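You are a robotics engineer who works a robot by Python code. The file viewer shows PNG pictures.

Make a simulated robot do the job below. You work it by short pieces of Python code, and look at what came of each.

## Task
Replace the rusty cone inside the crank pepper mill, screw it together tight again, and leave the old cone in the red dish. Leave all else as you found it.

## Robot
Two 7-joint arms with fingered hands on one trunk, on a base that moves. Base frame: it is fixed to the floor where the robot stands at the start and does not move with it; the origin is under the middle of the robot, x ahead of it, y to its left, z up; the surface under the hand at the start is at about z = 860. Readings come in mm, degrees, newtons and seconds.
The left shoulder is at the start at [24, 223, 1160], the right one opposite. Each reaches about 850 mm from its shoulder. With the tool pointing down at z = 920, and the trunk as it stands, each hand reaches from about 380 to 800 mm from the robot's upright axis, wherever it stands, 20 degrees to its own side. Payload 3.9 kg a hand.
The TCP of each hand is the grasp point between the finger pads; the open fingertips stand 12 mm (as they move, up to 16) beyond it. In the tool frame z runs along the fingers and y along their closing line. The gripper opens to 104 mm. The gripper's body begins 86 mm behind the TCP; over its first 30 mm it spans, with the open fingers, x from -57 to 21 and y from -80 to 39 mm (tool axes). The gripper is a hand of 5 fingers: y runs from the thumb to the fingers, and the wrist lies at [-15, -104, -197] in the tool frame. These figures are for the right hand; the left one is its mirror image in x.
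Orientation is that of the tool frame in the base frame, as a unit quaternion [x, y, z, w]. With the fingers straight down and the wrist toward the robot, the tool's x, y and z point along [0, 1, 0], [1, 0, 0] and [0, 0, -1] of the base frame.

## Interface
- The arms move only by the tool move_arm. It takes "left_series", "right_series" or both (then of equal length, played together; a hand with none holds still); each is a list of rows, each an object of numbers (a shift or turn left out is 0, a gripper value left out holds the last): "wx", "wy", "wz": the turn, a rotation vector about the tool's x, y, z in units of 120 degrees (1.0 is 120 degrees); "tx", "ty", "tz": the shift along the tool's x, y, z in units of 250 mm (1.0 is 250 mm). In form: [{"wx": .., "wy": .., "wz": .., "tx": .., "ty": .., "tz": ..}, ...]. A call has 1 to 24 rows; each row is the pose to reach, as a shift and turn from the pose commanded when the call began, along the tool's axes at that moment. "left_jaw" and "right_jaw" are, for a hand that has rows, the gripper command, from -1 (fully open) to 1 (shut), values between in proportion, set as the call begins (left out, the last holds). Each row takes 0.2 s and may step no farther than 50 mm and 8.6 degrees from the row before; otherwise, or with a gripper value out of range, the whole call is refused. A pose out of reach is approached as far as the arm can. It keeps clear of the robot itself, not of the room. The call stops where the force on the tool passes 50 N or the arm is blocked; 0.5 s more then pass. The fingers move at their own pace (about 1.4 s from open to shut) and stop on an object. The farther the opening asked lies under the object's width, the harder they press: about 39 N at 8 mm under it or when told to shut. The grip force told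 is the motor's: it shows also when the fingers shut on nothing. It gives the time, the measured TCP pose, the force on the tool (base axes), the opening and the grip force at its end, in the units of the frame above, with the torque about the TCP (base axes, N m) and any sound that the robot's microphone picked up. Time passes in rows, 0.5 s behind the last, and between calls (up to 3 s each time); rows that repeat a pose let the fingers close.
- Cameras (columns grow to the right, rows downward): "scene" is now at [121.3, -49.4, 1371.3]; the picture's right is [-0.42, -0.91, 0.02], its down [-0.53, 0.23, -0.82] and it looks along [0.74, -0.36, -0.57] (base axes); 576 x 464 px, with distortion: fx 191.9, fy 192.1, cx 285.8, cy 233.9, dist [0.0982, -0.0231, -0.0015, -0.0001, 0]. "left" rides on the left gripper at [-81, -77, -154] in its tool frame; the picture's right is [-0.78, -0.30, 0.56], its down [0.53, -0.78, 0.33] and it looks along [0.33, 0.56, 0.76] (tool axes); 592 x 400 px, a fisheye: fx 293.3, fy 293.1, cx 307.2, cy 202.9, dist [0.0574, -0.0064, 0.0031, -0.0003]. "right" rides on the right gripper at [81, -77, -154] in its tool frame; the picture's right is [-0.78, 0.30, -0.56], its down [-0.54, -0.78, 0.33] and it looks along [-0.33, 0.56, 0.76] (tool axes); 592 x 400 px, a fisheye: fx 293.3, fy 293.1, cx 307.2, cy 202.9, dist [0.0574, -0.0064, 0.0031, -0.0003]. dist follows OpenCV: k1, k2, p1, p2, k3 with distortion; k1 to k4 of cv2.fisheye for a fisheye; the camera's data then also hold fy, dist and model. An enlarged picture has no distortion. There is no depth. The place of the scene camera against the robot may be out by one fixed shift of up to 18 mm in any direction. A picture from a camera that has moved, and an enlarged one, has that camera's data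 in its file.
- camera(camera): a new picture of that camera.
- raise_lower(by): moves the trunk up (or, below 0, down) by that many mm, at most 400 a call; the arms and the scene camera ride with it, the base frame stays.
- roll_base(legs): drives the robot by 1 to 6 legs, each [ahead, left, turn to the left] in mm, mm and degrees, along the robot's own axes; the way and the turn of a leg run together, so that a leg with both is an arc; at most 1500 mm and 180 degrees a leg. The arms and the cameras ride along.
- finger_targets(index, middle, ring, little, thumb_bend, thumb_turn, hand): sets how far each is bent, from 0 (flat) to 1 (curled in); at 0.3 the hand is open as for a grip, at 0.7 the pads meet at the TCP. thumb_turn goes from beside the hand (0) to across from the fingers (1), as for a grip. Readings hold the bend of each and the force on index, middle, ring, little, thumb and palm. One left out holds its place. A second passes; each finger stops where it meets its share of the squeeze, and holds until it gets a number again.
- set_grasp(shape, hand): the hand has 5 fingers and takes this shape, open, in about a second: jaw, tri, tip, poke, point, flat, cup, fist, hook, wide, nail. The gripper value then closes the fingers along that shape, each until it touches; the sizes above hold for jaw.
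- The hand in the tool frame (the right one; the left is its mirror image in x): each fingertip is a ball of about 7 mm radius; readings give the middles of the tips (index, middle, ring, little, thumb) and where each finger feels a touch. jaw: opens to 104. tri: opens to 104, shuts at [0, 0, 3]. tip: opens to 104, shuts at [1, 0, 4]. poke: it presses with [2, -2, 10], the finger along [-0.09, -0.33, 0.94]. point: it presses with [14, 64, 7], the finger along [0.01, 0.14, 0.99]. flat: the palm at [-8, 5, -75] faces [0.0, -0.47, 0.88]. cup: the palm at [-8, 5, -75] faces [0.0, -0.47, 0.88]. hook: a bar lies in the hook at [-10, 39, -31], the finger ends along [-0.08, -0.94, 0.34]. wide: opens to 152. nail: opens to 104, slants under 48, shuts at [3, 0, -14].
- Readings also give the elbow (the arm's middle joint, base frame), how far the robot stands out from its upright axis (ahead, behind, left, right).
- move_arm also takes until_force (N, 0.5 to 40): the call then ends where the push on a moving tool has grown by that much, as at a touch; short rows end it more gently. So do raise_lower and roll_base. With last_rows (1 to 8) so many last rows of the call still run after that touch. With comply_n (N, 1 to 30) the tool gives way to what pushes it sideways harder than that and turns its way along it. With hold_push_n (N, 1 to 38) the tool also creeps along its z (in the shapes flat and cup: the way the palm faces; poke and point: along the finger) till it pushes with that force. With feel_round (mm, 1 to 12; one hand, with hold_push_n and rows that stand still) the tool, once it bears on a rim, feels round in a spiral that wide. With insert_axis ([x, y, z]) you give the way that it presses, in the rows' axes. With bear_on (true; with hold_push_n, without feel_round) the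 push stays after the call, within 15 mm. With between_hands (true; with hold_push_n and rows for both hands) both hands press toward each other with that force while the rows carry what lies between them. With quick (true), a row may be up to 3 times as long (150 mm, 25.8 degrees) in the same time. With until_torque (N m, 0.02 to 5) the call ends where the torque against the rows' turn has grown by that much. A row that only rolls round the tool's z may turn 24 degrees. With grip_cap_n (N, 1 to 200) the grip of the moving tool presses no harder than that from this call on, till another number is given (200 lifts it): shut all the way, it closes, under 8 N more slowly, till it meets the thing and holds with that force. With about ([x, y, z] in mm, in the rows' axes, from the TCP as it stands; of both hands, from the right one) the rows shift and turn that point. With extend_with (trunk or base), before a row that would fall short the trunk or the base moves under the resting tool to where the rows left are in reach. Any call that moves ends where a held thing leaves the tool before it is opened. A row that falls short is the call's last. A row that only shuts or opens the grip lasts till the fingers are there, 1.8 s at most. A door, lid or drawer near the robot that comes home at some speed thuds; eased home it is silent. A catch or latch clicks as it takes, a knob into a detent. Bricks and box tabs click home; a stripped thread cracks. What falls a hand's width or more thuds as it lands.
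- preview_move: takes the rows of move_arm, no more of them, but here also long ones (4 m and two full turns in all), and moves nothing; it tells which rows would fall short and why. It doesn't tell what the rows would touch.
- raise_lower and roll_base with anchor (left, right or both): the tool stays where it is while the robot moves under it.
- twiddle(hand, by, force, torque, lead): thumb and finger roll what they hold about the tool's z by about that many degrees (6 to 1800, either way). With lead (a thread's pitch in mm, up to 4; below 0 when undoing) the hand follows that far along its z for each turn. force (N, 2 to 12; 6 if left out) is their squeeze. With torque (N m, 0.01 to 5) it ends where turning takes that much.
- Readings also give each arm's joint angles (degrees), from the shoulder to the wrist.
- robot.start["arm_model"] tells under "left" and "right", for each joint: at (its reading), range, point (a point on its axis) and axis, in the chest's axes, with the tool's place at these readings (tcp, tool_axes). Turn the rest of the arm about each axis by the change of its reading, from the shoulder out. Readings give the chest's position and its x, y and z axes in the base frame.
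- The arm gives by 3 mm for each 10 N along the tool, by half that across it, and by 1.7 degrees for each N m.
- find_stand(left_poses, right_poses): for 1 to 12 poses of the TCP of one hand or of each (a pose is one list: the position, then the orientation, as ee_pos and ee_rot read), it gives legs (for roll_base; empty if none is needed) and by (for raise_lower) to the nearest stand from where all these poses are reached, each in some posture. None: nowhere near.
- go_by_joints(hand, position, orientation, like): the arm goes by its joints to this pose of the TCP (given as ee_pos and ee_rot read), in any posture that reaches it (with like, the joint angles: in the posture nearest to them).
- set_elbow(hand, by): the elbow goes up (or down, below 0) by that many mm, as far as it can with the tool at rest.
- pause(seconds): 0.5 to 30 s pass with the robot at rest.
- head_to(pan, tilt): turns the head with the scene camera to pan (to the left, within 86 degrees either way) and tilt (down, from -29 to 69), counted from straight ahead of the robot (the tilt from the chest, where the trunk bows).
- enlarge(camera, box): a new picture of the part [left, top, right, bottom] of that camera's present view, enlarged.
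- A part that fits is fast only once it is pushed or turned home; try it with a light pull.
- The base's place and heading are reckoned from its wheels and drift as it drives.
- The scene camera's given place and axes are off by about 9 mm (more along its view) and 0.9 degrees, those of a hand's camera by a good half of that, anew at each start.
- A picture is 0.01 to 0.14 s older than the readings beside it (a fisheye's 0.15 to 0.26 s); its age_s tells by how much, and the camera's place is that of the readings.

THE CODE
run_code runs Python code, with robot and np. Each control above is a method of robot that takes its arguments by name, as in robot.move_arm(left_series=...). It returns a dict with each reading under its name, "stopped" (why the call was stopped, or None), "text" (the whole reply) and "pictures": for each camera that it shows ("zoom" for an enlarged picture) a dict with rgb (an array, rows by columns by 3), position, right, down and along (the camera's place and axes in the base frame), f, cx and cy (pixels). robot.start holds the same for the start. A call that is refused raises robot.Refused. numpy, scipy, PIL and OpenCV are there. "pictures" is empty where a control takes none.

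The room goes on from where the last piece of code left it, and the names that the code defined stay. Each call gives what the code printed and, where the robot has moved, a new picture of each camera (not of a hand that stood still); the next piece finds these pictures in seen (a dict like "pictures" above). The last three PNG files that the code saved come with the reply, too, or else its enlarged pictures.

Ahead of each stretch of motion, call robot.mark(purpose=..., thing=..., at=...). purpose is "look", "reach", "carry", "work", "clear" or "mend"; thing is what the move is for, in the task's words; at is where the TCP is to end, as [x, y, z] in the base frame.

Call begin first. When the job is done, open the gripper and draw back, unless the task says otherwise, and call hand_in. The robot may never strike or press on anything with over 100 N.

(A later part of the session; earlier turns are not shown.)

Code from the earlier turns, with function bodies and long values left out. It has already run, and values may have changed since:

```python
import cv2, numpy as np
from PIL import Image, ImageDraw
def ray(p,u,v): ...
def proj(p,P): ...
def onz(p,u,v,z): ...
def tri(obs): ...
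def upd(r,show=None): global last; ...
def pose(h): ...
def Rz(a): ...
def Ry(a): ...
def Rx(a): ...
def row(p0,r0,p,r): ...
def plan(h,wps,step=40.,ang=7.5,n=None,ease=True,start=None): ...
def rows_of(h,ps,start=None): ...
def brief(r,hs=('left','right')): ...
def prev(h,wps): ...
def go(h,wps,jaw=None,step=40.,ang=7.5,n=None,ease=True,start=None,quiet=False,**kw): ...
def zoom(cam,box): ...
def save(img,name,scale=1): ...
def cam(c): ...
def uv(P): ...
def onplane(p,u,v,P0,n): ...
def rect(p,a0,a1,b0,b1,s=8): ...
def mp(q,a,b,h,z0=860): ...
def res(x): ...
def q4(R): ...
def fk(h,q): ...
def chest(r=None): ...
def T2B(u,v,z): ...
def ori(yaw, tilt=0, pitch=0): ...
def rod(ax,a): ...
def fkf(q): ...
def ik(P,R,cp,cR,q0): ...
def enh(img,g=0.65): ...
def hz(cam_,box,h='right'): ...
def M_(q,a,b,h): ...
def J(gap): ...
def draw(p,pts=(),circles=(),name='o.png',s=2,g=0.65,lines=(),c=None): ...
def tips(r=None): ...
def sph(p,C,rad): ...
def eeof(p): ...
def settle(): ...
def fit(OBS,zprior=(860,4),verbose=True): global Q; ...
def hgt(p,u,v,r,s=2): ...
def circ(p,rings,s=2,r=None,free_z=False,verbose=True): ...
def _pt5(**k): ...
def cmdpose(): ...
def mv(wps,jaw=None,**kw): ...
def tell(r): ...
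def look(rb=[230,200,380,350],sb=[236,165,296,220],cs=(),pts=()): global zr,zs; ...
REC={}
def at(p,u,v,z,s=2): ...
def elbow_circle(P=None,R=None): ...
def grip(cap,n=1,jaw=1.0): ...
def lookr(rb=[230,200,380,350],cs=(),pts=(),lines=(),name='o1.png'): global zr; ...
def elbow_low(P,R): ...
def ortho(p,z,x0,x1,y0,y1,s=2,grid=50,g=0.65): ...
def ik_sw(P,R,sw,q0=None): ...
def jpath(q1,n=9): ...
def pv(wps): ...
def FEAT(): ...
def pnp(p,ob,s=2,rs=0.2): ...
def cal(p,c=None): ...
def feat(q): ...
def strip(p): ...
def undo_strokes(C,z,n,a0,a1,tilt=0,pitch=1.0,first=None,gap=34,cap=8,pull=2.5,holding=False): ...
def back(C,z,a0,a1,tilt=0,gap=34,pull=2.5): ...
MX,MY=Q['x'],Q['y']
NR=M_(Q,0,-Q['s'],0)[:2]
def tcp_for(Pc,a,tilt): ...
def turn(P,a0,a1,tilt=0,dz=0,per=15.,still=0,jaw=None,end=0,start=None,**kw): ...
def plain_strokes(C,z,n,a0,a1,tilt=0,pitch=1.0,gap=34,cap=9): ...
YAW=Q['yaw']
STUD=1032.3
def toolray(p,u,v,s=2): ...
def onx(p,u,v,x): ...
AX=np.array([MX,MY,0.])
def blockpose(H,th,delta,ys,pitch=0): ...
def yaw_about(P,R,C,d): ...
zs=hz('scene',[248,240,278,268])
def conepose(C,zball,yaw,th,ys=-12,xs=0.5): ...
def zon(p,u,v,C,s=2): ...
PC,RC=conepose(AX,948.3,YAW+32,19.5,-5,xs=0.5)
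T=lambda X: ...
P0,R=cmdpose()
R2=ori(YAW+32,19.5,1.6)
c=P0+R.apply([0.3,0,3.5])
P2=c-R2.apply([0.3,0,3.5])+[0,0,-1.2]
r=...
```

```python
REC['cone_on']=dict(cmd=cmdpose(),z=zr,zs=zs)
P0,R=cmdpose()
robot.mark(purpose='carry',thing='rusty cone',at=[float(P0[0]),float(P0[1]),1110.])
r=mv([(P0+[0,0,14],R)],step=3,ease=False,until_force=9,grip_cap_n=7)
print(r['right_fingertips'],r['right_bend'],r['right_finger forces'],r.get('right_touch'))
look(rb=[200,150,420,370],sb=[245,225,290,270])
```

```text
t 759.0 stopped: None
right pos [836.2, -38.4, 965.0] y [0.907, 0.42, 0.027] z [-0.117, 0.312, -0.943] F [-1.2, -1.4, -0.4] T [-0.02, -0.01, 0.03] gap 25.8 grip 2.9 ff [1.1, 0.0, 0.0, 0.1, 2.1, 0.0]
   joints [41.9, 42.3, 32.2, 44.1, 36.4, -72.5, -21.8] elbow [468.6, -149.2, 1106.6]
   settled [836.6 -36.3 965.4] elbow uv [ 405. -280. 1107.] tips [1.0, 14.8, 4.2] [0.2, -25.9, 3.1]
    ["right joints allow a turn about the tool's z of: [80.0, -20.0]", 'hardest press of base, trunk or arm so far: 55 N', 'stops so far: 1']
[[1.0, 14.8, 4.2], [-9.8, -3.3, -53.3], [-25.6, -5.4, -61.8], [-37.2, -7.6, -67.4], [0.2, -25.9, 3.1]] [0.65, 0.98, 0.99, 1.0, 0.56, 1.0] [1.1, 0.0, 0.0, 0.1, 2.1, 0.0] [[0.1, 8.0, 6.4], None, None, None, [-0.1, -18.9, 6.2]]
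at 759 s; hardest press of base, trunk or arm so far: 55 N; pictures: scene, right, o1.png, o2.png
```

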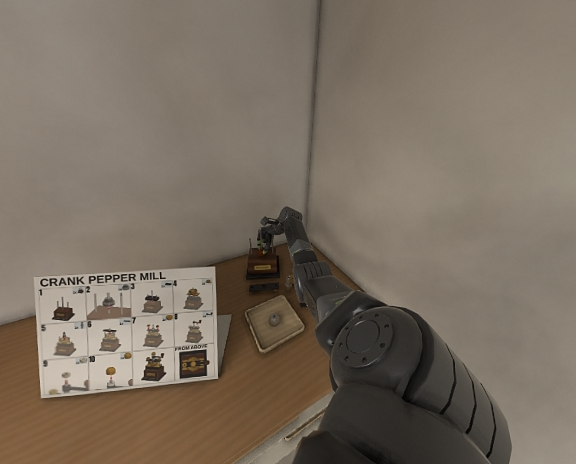

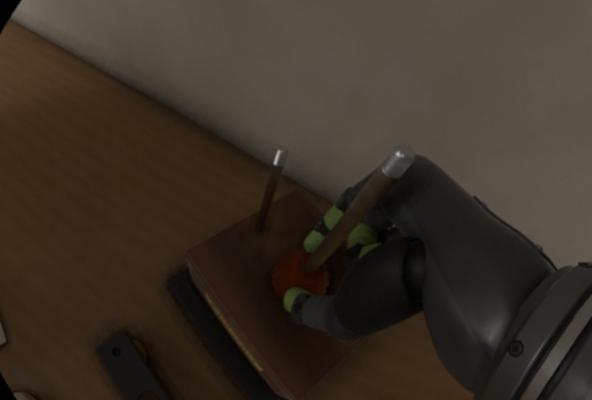

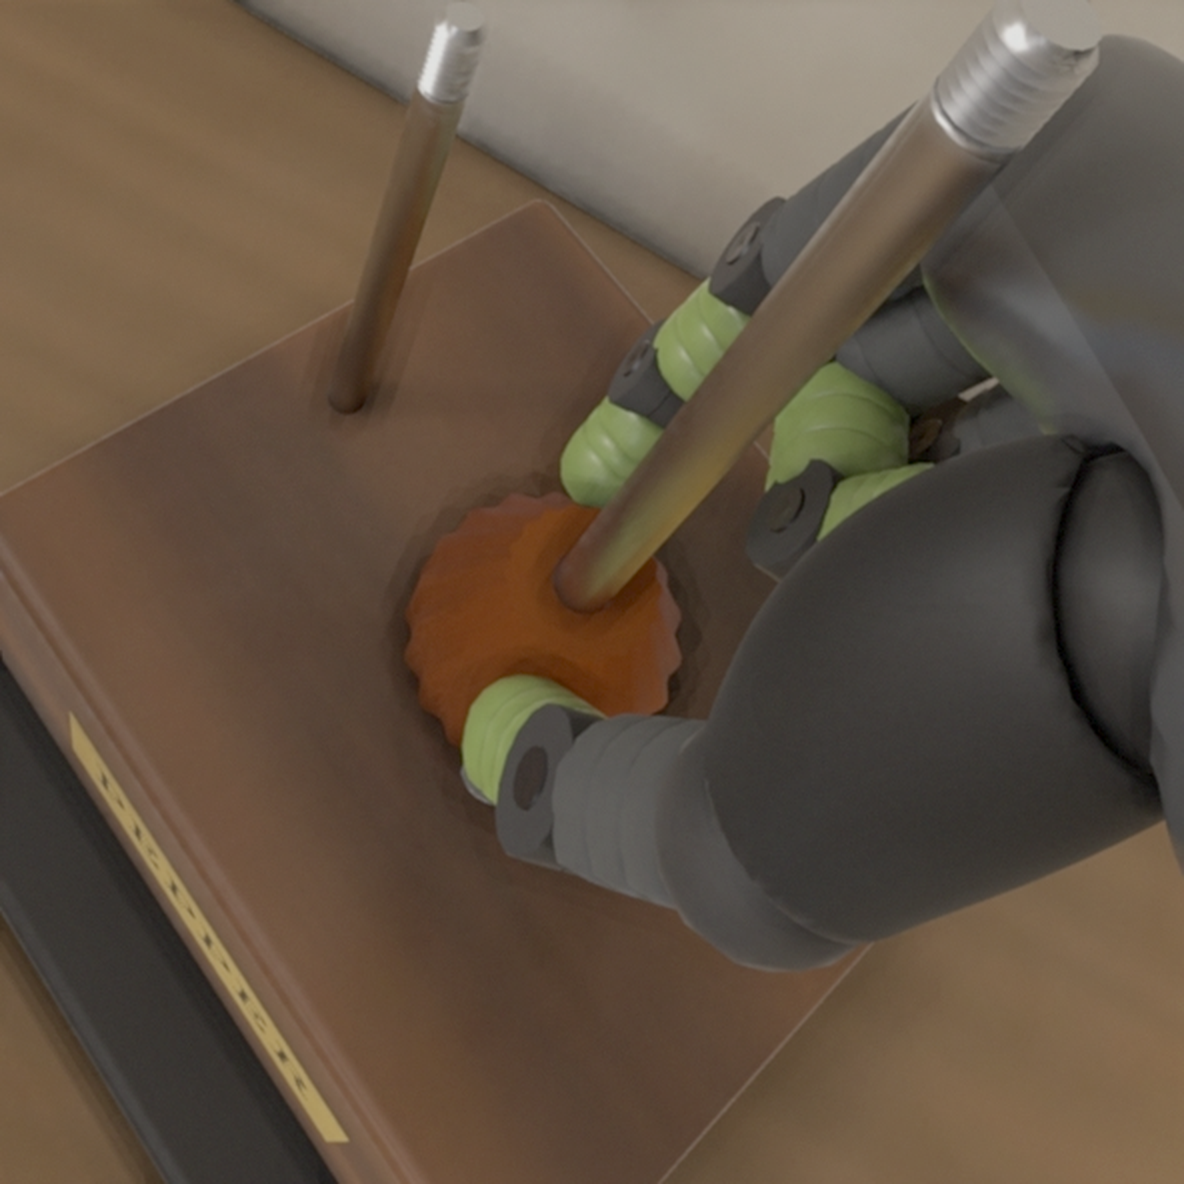

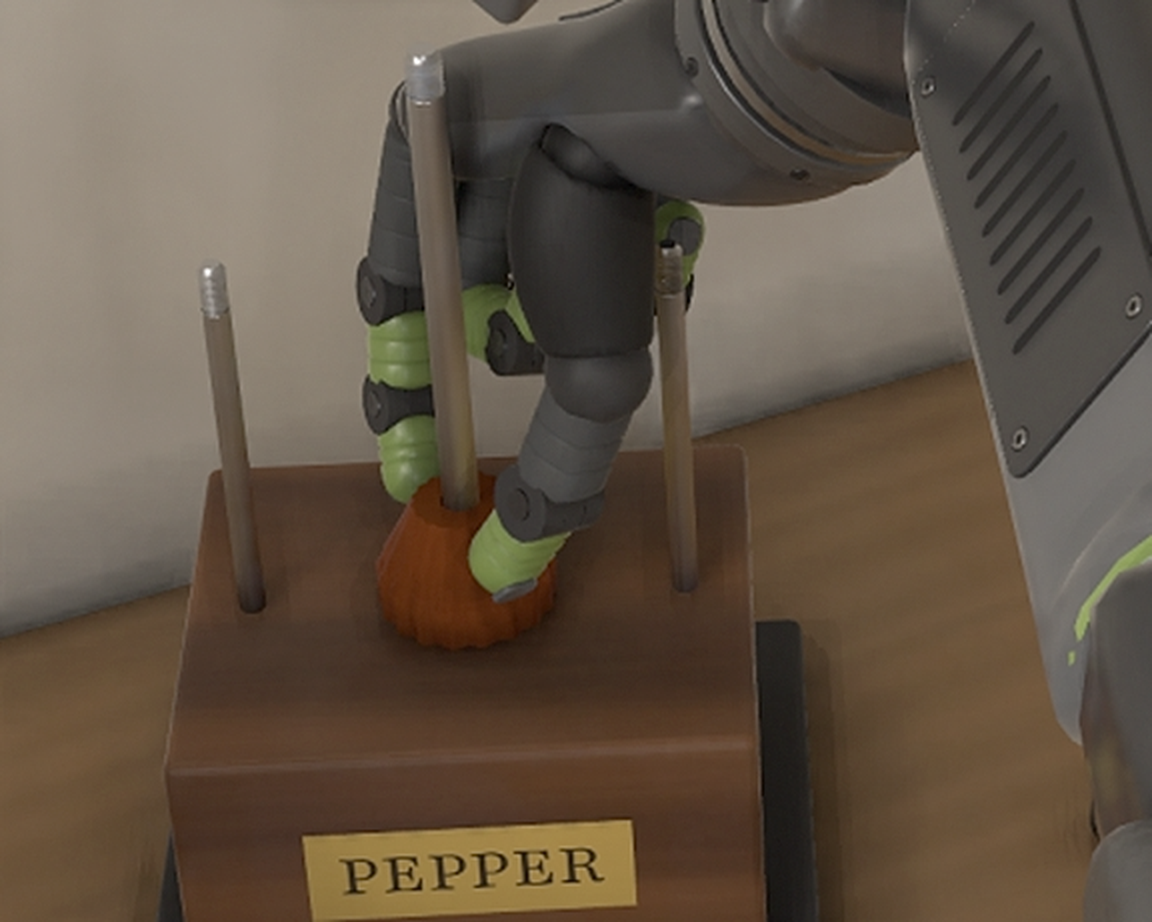

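```python
p=zr
for nm,tipx,dip,pip,tip in [('59 jaw',5.4,(668,178),(752,150),(660,218)),('43.8',5.8,(652,208),(755,132),(626,293)),('36.9 tip',0.3,(675,257),(772,168),(647,350)),('22.4',6.1,(620,293),(732,183),(594,405)),('19.6 tip',.7,(647,340),(750,228),(610,440)),('14.8 tip',1,(637,360),(745,243),(600,468)),('9',5.7,(590,372),(703,250),(560,478)),('-2.5',4.5,(584,427),(699,278),(558,555))]:
    D=onx(p,*dip,tipx+7.5+(0 if tipx>3 else 1.5));T_=onx(p,*tip,tipx);P_=onx(p,*pip,tipx+8.5+(0 if tipx>3 else 3))
    print(nm,'tip',np.round(T_[1:],1),'DIP',np.round(D[1:],1),'PIP',np.round(P_[1:],1),'incl',round(np.degrees(np.arctan2(D[1]-T_[1],T_[2]-D[2])),1),'len',round(np.linalg.norm((D-T_)[1:]),1))
for nm,tip,ip in [('-60',(-60.2,2.5),(475,947)),('-50.8',(-50.8,4),(476,930)),('-37.3',(-37.3,2.1),(506,873)),('-29.4',(-29.4,2.5),(518,803)),('-25.9',(-25.9,3.1),(532,777))]:
    D=onx(p,*ip,10.5);print('thumb',nm,np.round(D[1:],1),'incl',round(np.degrees(np.arctan2(tip[0]-D[1],tip[1]-D[2])),1),'len',round(np.hypot(tip[0]-D[1],tip[1]-D[2]),1))
zl=hz('left',[230,150,400,380]);draw(zl,name='o1.png',c=None) if False else Image.fromarray(enh(zl['rgb'],0.6)).resize((zl['rgb'].shape[1]*2,zl['rgb'].shape[0]*2),Image.LANCZOS).save('o1.png')
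zs=hz('scene',[256,245,274,263]);draw(zs,name='o2.png')
```

```text
59 jaw tip [60.3  3.9] DIP [56.7 -9.2] PIP [ 48.6 -32.8] incl -15.6 len 13.5
43.8 tip [45.   5.7] DIP [50.7 -8.2] PIP [ 51.7 -32.9] incl 22.0 len 15.0
36.9 tip tip [36.4  3.2] DIP [ 41.7 -12.7] PIP [ 45.3 -35.7] incl 18.4 len 16.8
22.4 tip [22.4  2.7] DIP [33.9 -8.3] PIP [ 42.6 -31.5] incl 46.4 len 15.9
19.6 tip tip [20.   4.6] DIP [ 26.1 -13.4] PIP [ 34.5 -35.4] incl 18.7 len 19.0
14.8 tip tip [14.8  4.3] DIP [ 22.5 -13. ] PIP [ 31.5 -35.7] incl 24.2 len 18.9
9 tip [10.9  6.2] DIP [20.6 -6.9] PIP [ 32.3 -28.8] incl 36.7 len 16.2
-2.5 tip [-2.1  1.2] DIP [11.7 -8.4] PIP [ 28.7 -27.9] incl 55.0 len 16.7
thumb -60 [-54.8 -21.1] incl -12.8 len 24.2
thumb -50.8 [-53.2 -20.2] incl 5.6 len 24.3
thumb -37.3 [-47.4 -22.6] incl 22.2 len 26.7
thumb -29.4 [-39.9 -20.4] incl 24.6 len 25.2
thumb -25.9 [-37.1 -21.6] incl 24.4 len 27.2
at 759 s; hardest press of base, trunk or arm so far: 55 N; pictures: o1.png, o2.png
```

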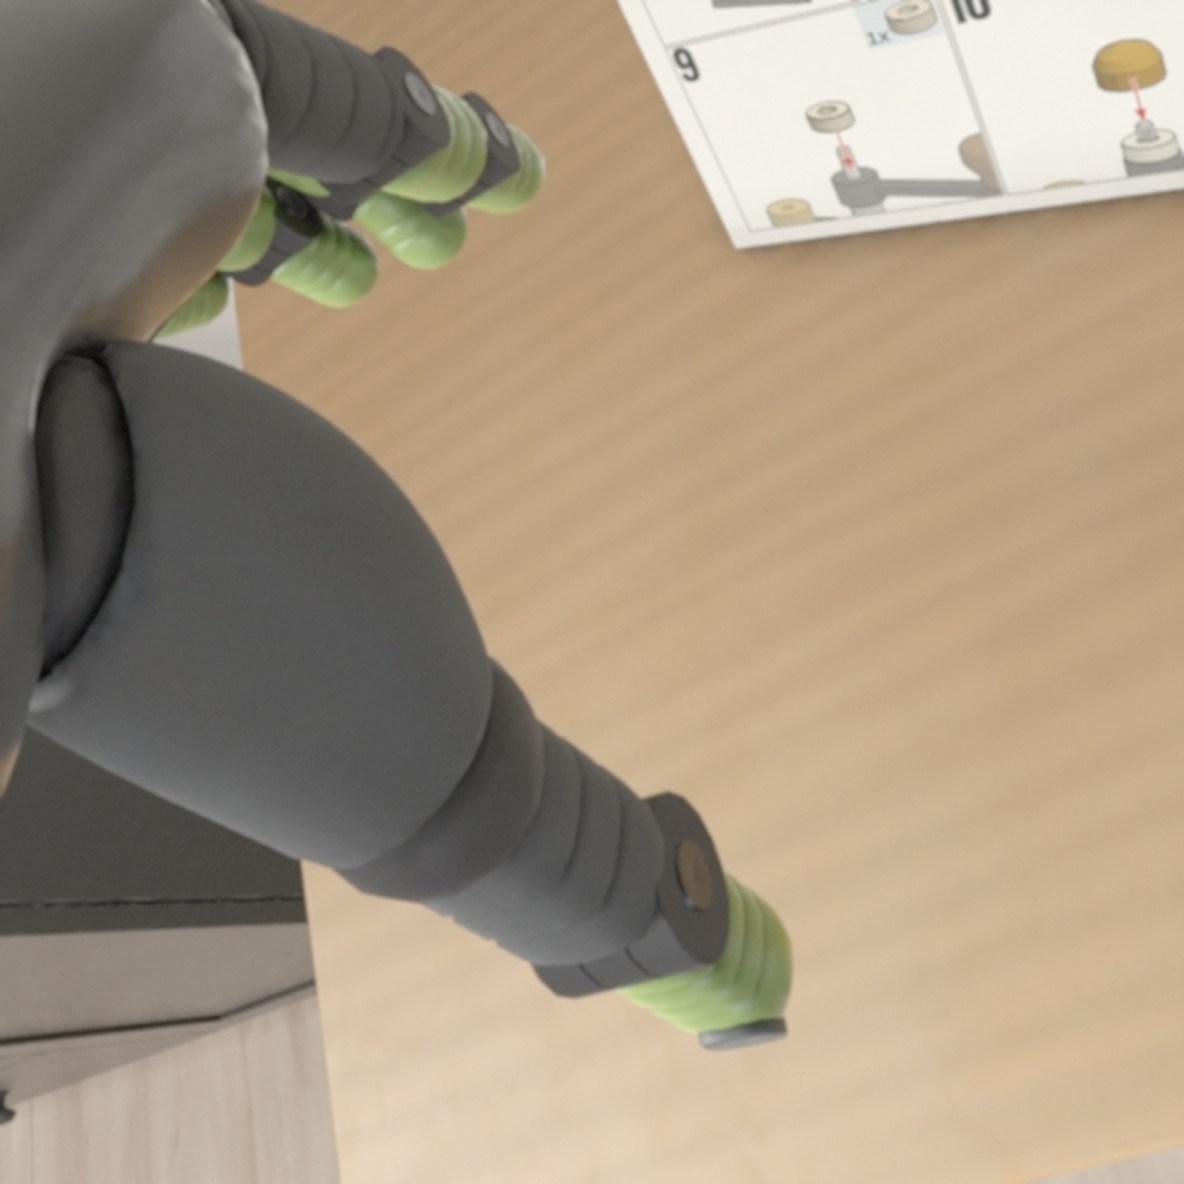

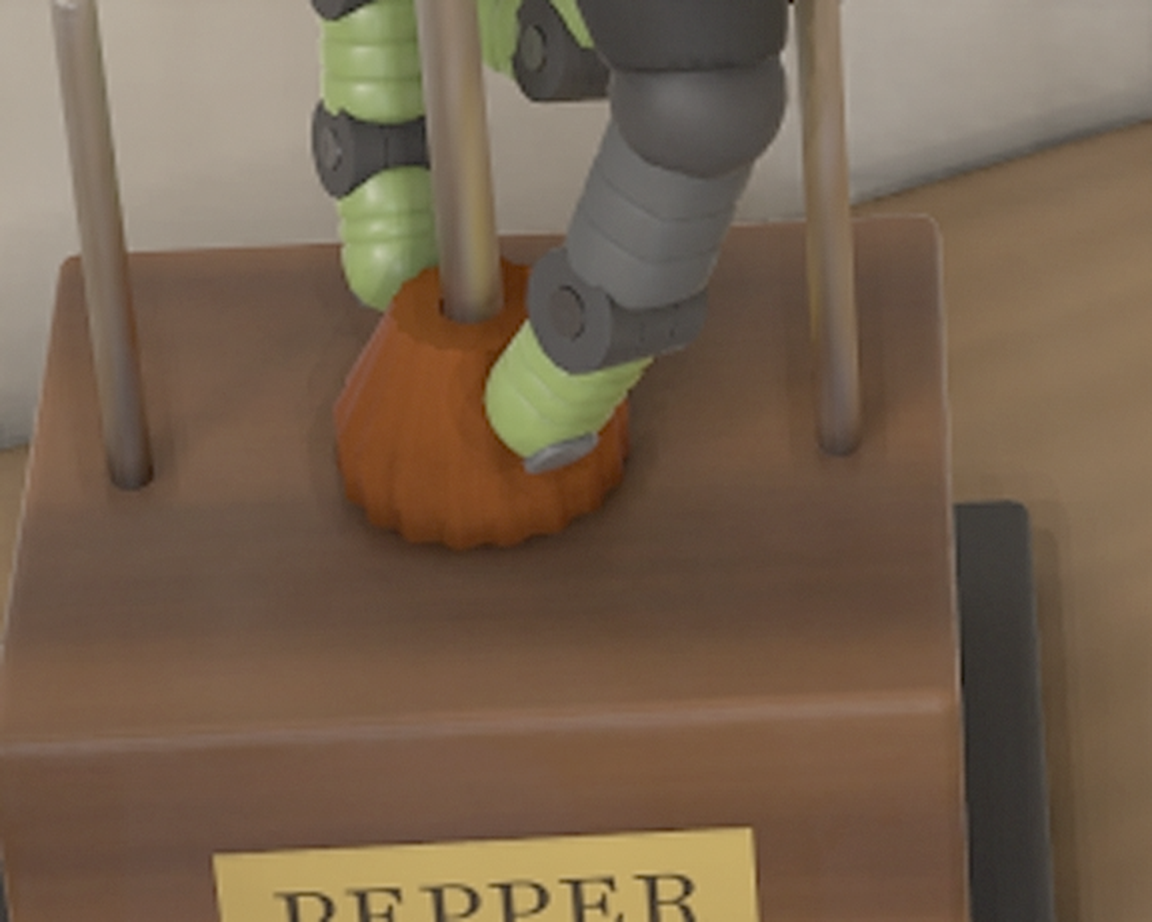

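```python
def conepose2(C,zmid,yaw,th,pitch,ys,xs=0.5):
    R=ori(yaw,th,pitch);return np.array([C[0],C[1],zmid])-R.apply([xs,ys,3.4]),R
PC,RC=conepose2(AX,949.5,YAW+31,19.5,-3.5,-2.5)
T=lambda X:np.round(RC.inv().apply(np.array(X)-PC),1);print(PC,'stud',T([*NR[:2],STUD]),'rod',T([MX,MY,1035]),'tips z',[(PC+RC.apply(t))[2] for t in ([0.5,22,4.1],[0.5,-27,2.7])])
robot.mark(purpose='mend',thing='rusty cone',at=list(map(float,PC)))
P0,R=cmdpose()
r=mv([(PC+[0,0,12],RC)],jaw=J(53),n=3,grip_cap_n=15)
r=mv([(PC+[0,0,-4],RC)],step=2.5,ease=False,until_force=3.5,grip_cap_n=15)
print(r['right_fingertips'],r['right_finger forces'],r.get('right_touch'))
look(rb=[200,150,420,370],sb=[250,238,280,266]);print(tips(),cmdpose()[0])
```

```text
[834.5 -38.2 952.4] stud [-10.6 -32.7 -86.7] rod [ 29.   -7.4 -77. ] tips z [np.float64(947.4314829924779), np.float64(951.5685170075221)]
t 760.1 stopped: None
right pos [834.2, -39.4, 963.4] y [0.901, 0.429, -0.06] z [-0.196, 0.279, -0.94] F [0.4, -0.5, 0.1] T [-0.01, 0.03, -0.02] gap 49.9 grip 0.1 ff [0.1, 0.0, 0.0, 0.0, 0.0, 0.1]
   joints [46.8, 44.1, 28.6, 37.8, 34.3, -74.5, -21.2] elbow [478.5, -148.1, 1131.3]
   settled [834.6 -37.4 965.3] elbow uv [ 414. -282. 1131.] tips [1.1, 33.6, 2.9] [-0.5, -35.7, 3.4]
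    ["right joints allow a turn about the tool's z of: [80.0, -10.0]", 'hardest press of base, trunk or arm so far: 55 N', 'stops so far: 1']
t 762.1 stopped: stopped in row 7 (right hand): the force on the tool changed by as much as was asked; the commanded pose now lies on the row's line, as far along as the tool got
right pos [835.5, -37.2, 954.6] y [0.901, 0.431, -0.054] z [-0.191, 0.28, -0.941] F [0.5, 0.0, 1.8] T [0.07, -0.04, 0.02] gap 53.5 grip 0.1 ff [2.5, 0.0, 0.0, 0.1, 0.1, 0.0]
   joints [47.2, 44.0, 28.6, 35.5, 34.5, -72.6, -22.5] elbow [478.1, -144.5, 1129.1]
   settled [835.8 -37.5 954.5] elbow uv [ 415. -278. 1129.] tips [-0.5, 33.1, 3.6] [-0.1, -34.9, 3.3]
    ["right joints allow a turn about the tool's z of: [70.0, -10.0]", 'hardest press of base, trunk or arm so far: 55 N', 'stops so far: 1', "stopped in row 7 (right hand): the force on the tool changed by as much as was asked; the commanded pose now lies on the row's line, as far along as the tool got"]
[[-0.5, 33.1, 3.6], [-8.9, -4.2, -47.3], [-25.6, -6.7, -55.0], [-36.2, -7.6, -61.8], [-0.1, -34.9, 3.3]] [2.5, 0.0, 0.0, 0.1, 0.1, 0.0] [[-5.3, 36.2, 11.1], None, None, None, None]
[[ 865.1  -22.6  949.2]
 [ 844.5  -60.2  996.3]
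 [ 850.2  -77.8  998. ]
 [ 854.9  -89.1 1000.9]
 [ 803.8  -51.7  953.3]] [834.1 -38.  953.3]
at 762 s; hardest press of base, trunk or arm so far: 55 N; pictures: scene, right, o1.png, o2.png
```

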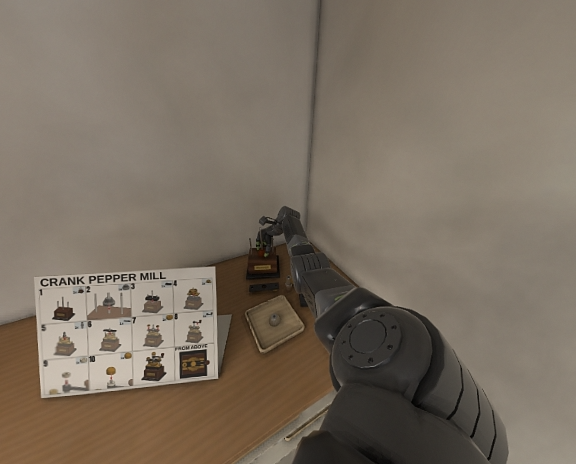

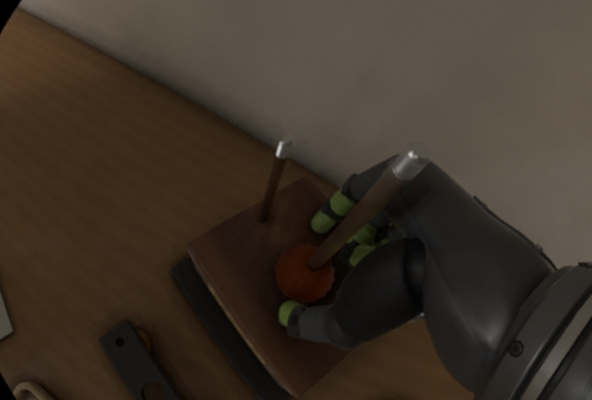

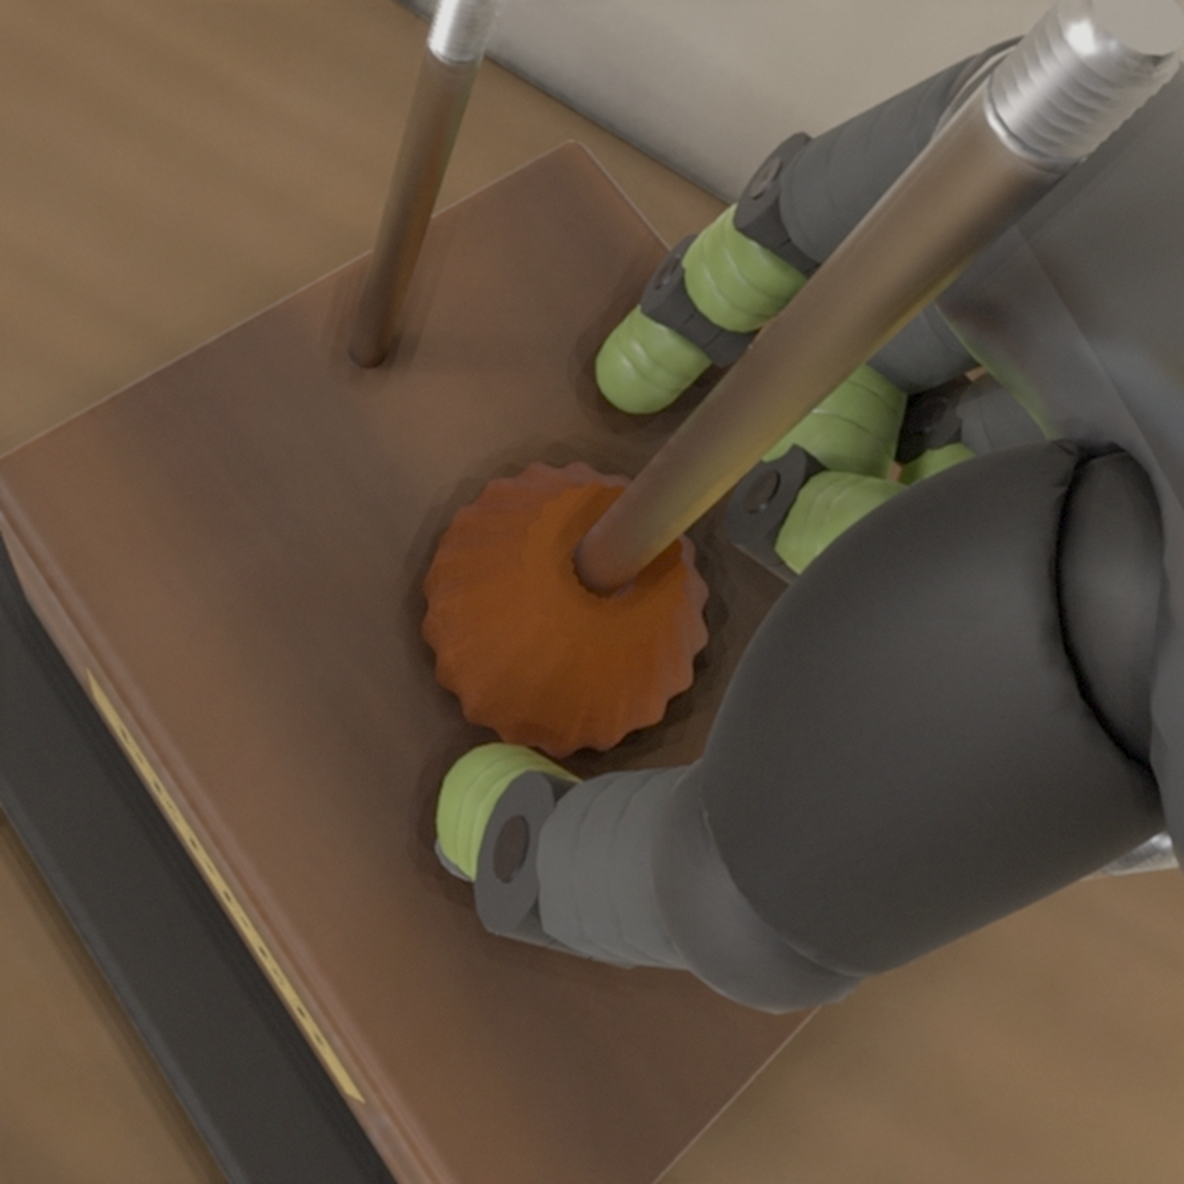

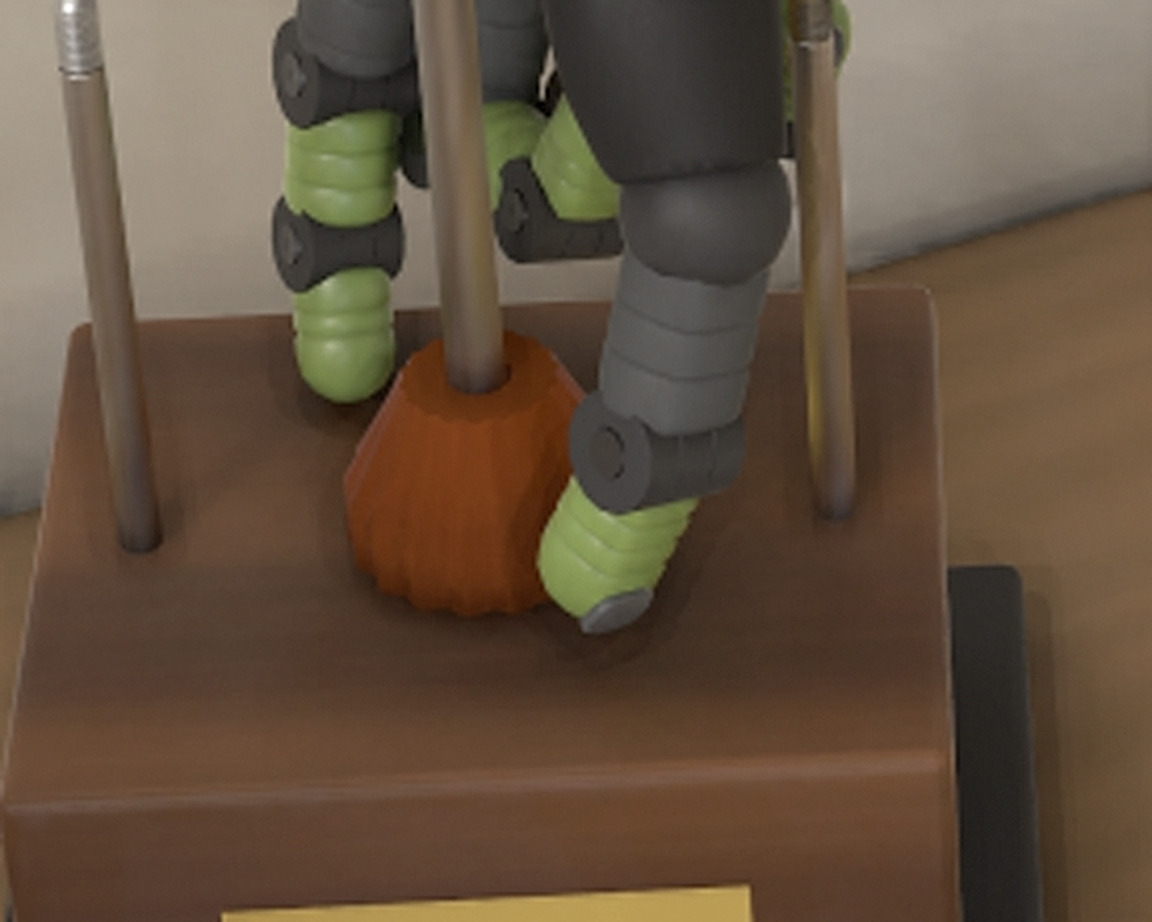

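```python
P0,R=cmdpose()
R2=ori(YAW+31,19.5,-1.2);t=np.array([0,24,4.]);P2=P0+R.apply(t)-R2.apply(t)+[0,0,-0.6]
r=mv([(P2,R2)],n=2,ease=False,jaw=1.0,grip_cap_n=20)
r=grip(20,n=1)
lookr([200,150,420,370],name='o3.png')
P0,R=cmdpose()
robot.mark(purpose='mend',thing='rusty cone',at=[float(P0[0]),float(P0[1]),1110.])
r=mv([(P0+[0,0,6],R)],step=1.5,ease=False,until_force=14,grip_cap_n=20)
print(r['right_fingertips'],r['right_finger forces'],r.get('right_touch'))
look(rb=[200,150,420,370],sb=[250,238,280,266]);print(tips(),cmdpose()[0])
```

```text
t 763.0 stopped: None
right pos [834.3, -37.4, 953.1] y [0.909, 0.416, -0.022] z [-0.158, 0.294, -0.943] F [1.5, 0.2, 1.8] T [0.05, -0.06, 0.01] gap 42.6 grip 0.0 ff [2.2, 0.1, 0.0, 0.0, 0.0, 0.0]
   joints [43.4, 42.7, 30.5, 40.5, 35.3, -72.1, -21.1] elbow [471.6, -147.0, 1115.6]
   settled [836.  -36.2 953. ] elbow uv [ 408. -278. 1116.] tips [0.7, 26.1, 3.3] [-0.1, -30.4, 3.4]
    ["right joints allow a turn about the tool's z of: [80.0, -10.0]", 'hardest press of base, trunk or arm so far: 55 N', 'stops so far: 1']
t 764.0 stopped: None
right pos [834.5, -37.7, 953.1] y [0.909, 0.416, -0.024] z [-0.159, 0.292, -0.943] F [1.2, -0.1, 2.4] T [-0.03, 0.05, -0.01] gap 32.3 grip 19.8 ff [13.8, 0.0, 0.0, 0.0, 12.3, 0.0]
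   joints [43.4, 42.8, 30.5, 40.5, 35.2, -72.2, -21.1] elbow [472.5, -144.3, 1115.7]
   settled [835.6 -36.8 952.8] tips [0.8, 18.7, 3.9] [1.1, -28.1, 2.3]
    ["right joints allow a turn about the tool's z of: [80.0, -10.0]", 'hardest press of base, trunk or arm so far: 55 N', 'stops so far: 1']
    touch [[-0.8, 14.7, 3.4], None, None, None, [-0.1, -23.3, 4.9]] tips [[0.8, 18.7, 3.9], [-8.5, -3.8, -50.0], [-25.1, -7.4, -57.1], [-35.8, -8.1, -64.1], [1.1, -28.1, 2.3]]
t 765.4 stopped: None
right pos [834.7, -38.2, 958.8] y [0.909, 0.416, -0.022] z [-0.158, 0.294, -0.943] F [1.1, 1.3, 2.6] T [0.0, -0.05, 0.03] gap 27.4 grip 20.3 ff [16.9, 0.1, 0.0, 0.0, 14.5, 0.1]
   joints [43.4, 42.9, 30.4, 41.5, 35.3, -73.1, -20.5] elbow [472.4, -148.5, 1115.8]
   settled [834.8 -37.6 959.2] elbow uv [ 408. -280. 1116.] tips [1.4, 16.3, 2.7] [1.1, -24.7, 1.5]
    ["right joints allow a turn about the tool's z of: [80.0, -10.0]", 'hardest press of base, trunk or arm so far: 55 N', 'stops so far: 1']
[[1.4, 16.3, 2.7], [-7.8, -2.7, -59.6], [-24.8, -5.0, -65.2], [-36.9, -6.5, -69.9], [1.1, -24.7, 1.5]] [16.9, 0.1, 0.0, 0.0, 14.5, 0.1] [[-0.7, 13.6, 5.2], None, None, None, [-0.6, -18.5, 3.4]]
[[ 848.6  -28.8  956.7]
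 [ 844.6  -62.9 1012.8]
 [ 850.   -80.2 1012.5]
 [ 854.   -92.6 1013. ]
 [ 811.6  -46.4  958.7]] [834.5 -37.9 957.4]
at 765 s; hardest press of base, trunk or arm so far: 55 N; pictures: scene, right, o3.png, o1.png, o2.png
```

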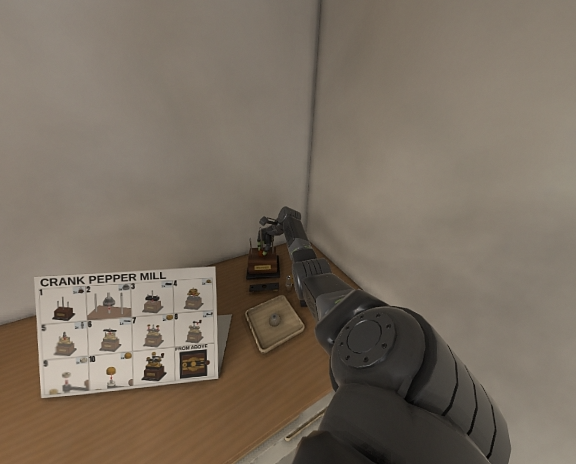

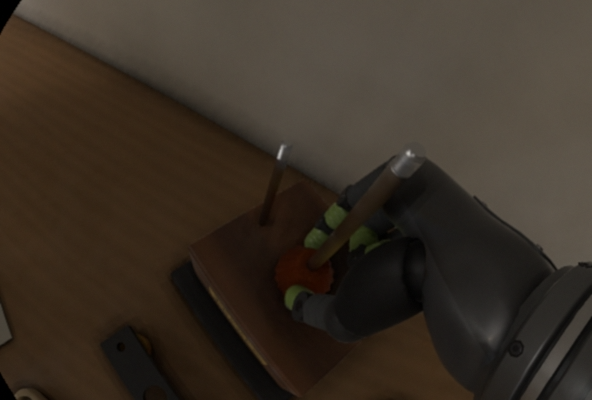

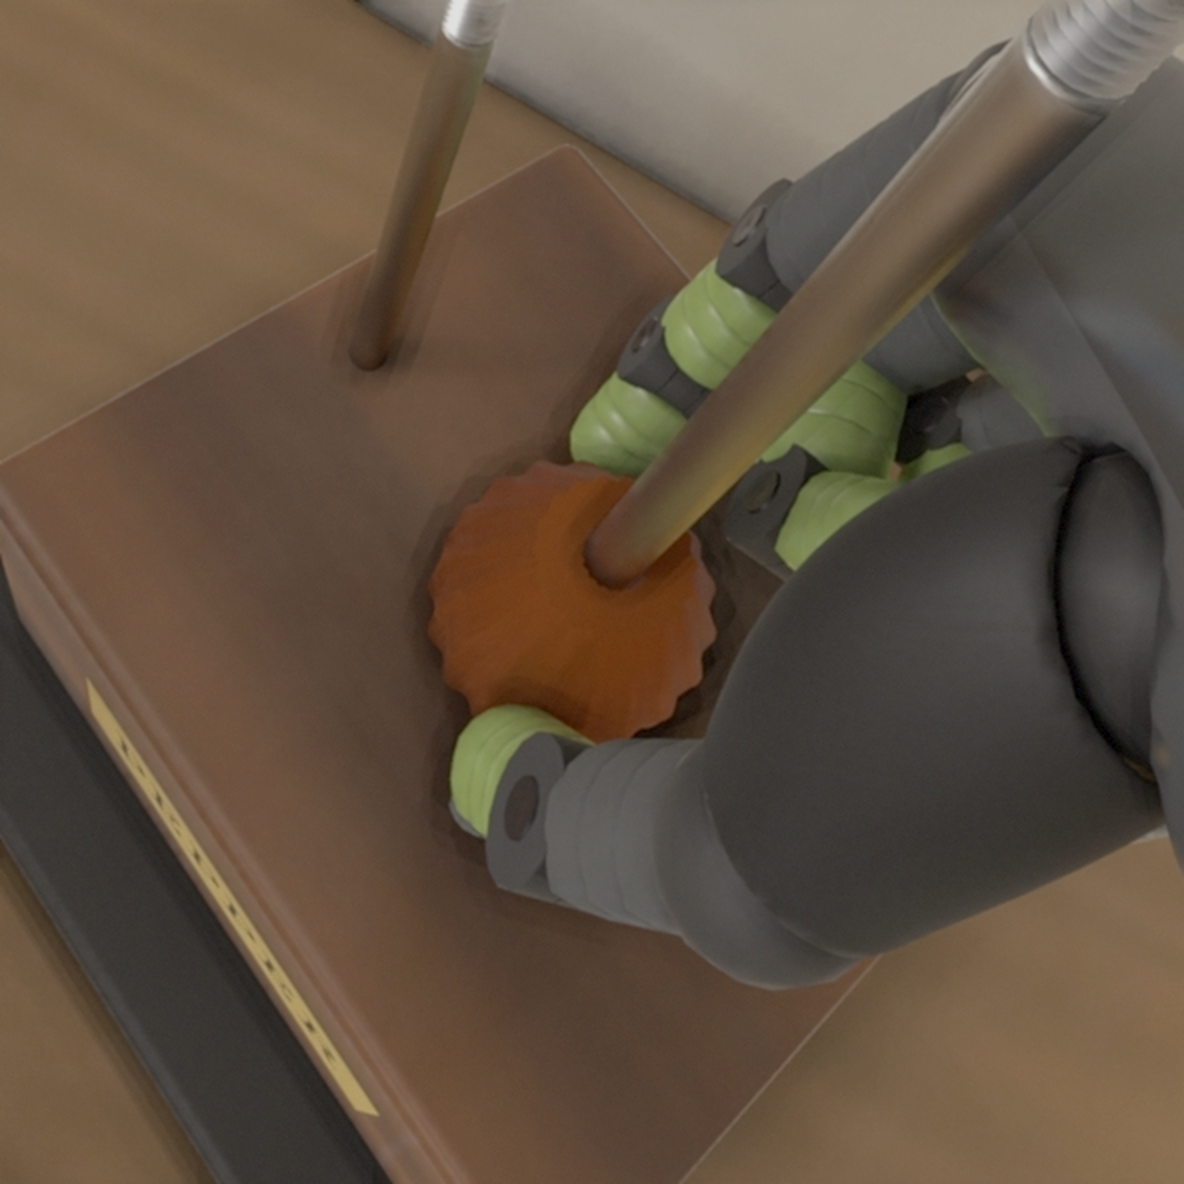

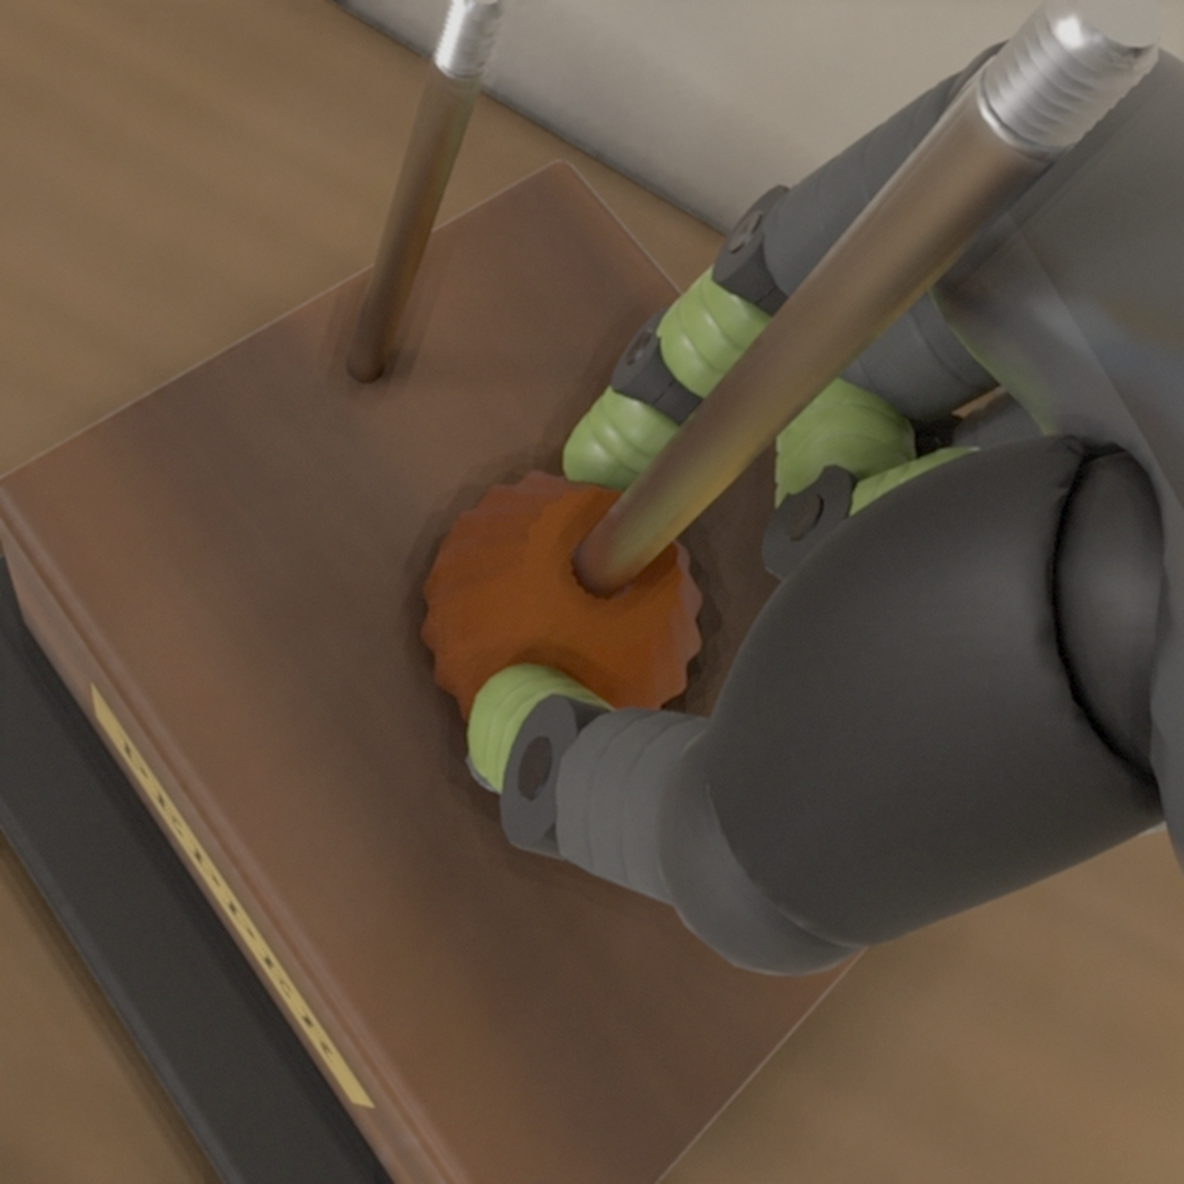

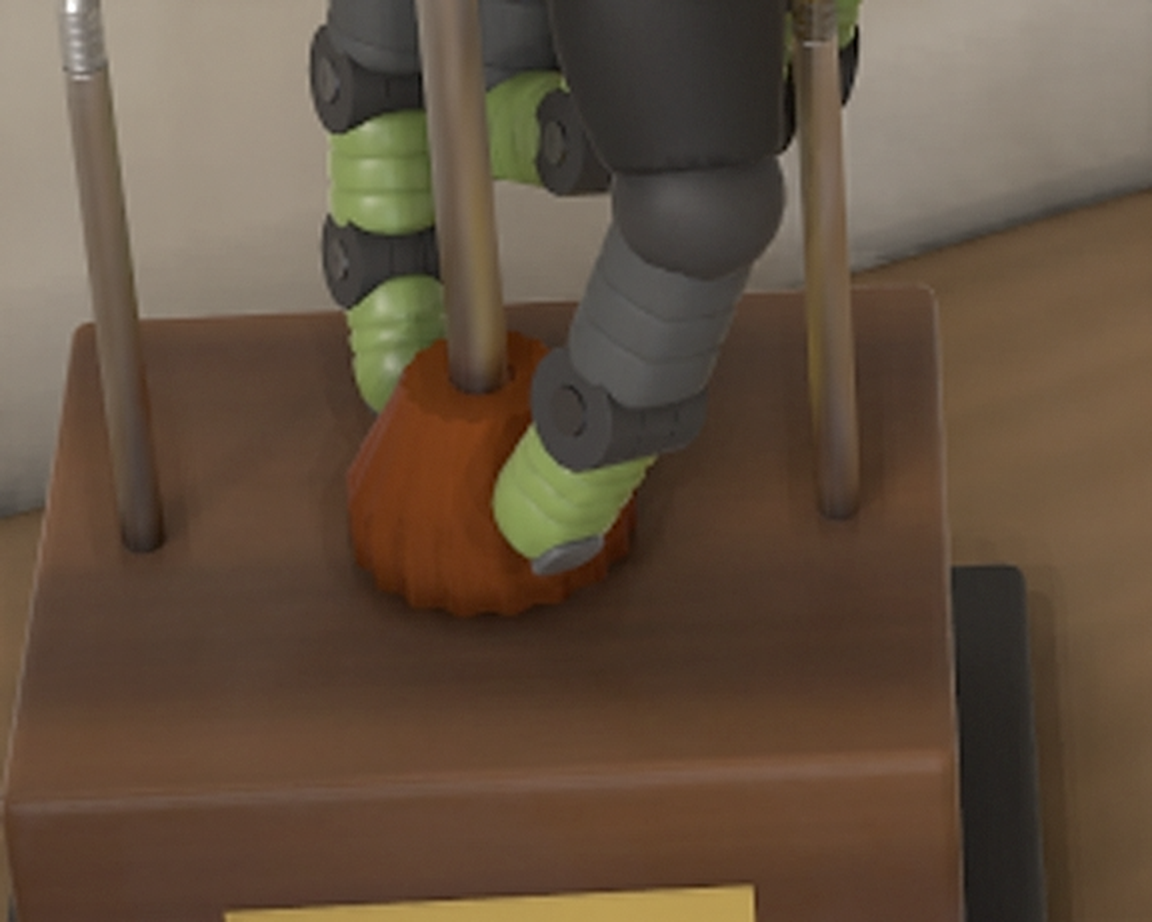

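```python
PC,RC=conepose2(AX,949.5,YAW+29,19.5,-1.5,-7)
T=lambda X:np.round(RC.inv().apply(np.array(X)-PC),1);print(PC,'stud',T([*NR[:2],STUD]),'rod',T([MX,MY,1035]))
robot.mark(purpose='mend',thing='rusty cone',at=list(map(float,PC+[0,0,-3])))
P0,R=cmdpose()
r=mv([(P0+[0,0,0.5],R)],jaw=J(56),n=2,ease=False,grip_cap_n=12)
r=mv([(PC+[0,0,4],RC),(PC+[0,0,-7],RC)],step=1.5,ease=False,grip_cap_n=12)
print(r['right_fingertips'],r['right_finger forces'],r.get('right_touch'))
look(rb=[200,150,420,370],sb=[250,238,280,266]);print(tips(),cmdpose()[0])
```

```text
[838.5 -36.7 952.4] stud [-11.4 -32.6 -88. ] rod [ 29.   -9.1 -77.2]
t 767.2 stopped: None
right pos [834.7, -37.5, 959.5] y [0.91, 0.415, -0.024] z [-0.158, 0.292, -0.943] F [-0.1, 0.7, 0.0] T [-0.02, 0.0, -0.01] gap 55.8 grip 0.0 ff [0.0, 0.0, 0.0, 0.1, 0.1, 0.0]
   joints [43.2, 42.8, 30.4, 41.9, 35.1, -73.3, -20.3] elbow [471.6, -148.9, 1114.7]
   settled [834.5 -38.  959.7] elbow uv [ 407. -280. 1115.] tips [0.6, 34.7, 3.5] [0.4, -35.2, 3.3]
    ["right joints allow a turn about the tool's z of: [80.0, -20.0]", 'hardest press of base, trunk or arm so far: 55 N', 'stops so far: 1']
t 769.6 stopped: None
right pos [838.3, -36.3, 951.8] y [0.924, 0.383, -0.011] z [-0.139, 0.306, -0.942] F [-1.0, 0.7, 9.0] T [0.13, -0.3, 0.01] gap 55.0 grip 0.1 ff [10.0, 0.0, 0.1, 0.0, 0.0, 0.0]
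   joints [43.8, 42.6, 30.4, 39.6, 34.7, -70.1, -19.9] elbow [469.7, -145.0, 1117.6]
   settled [839.8 -35.1 951. ] elbow uv [ 407. -276. 1118.] tips [-0.6, 34.8, 3.6] [0.4, -35.2, 3.3]
    ["right joints allow a turn about the tool's z of: [70.0, -10.0]", 'hardest press of base, trunk or arm so far: 55 N', 'stops so far: 1']
[[-0.6, 34.8, 3.6], [-8.0, -3.0, -47.8], [-24.8, -7.1, -56.0], [-35.7, -8.0, -61.8], [0.4, -35.2, 3.3]] [10.0, 0.0, 0.1, 0.0, 0.0, 0.0] [[-5.5, 34.9, 10.9], None, None, None, None]
[[871.6 -21.1 947.1]
 [846.5 -57.8 993.4]
 [849.8 -76.5 995.5]
 [853.7 -88.2 997.3]
 [806.7 -47.2 948.4]] [838.2 -36.5 945.5]
at 770 s; hardest press of base, trunk or arm so far: 55 N; pictures: scene, right, o1.png, o2.png
```

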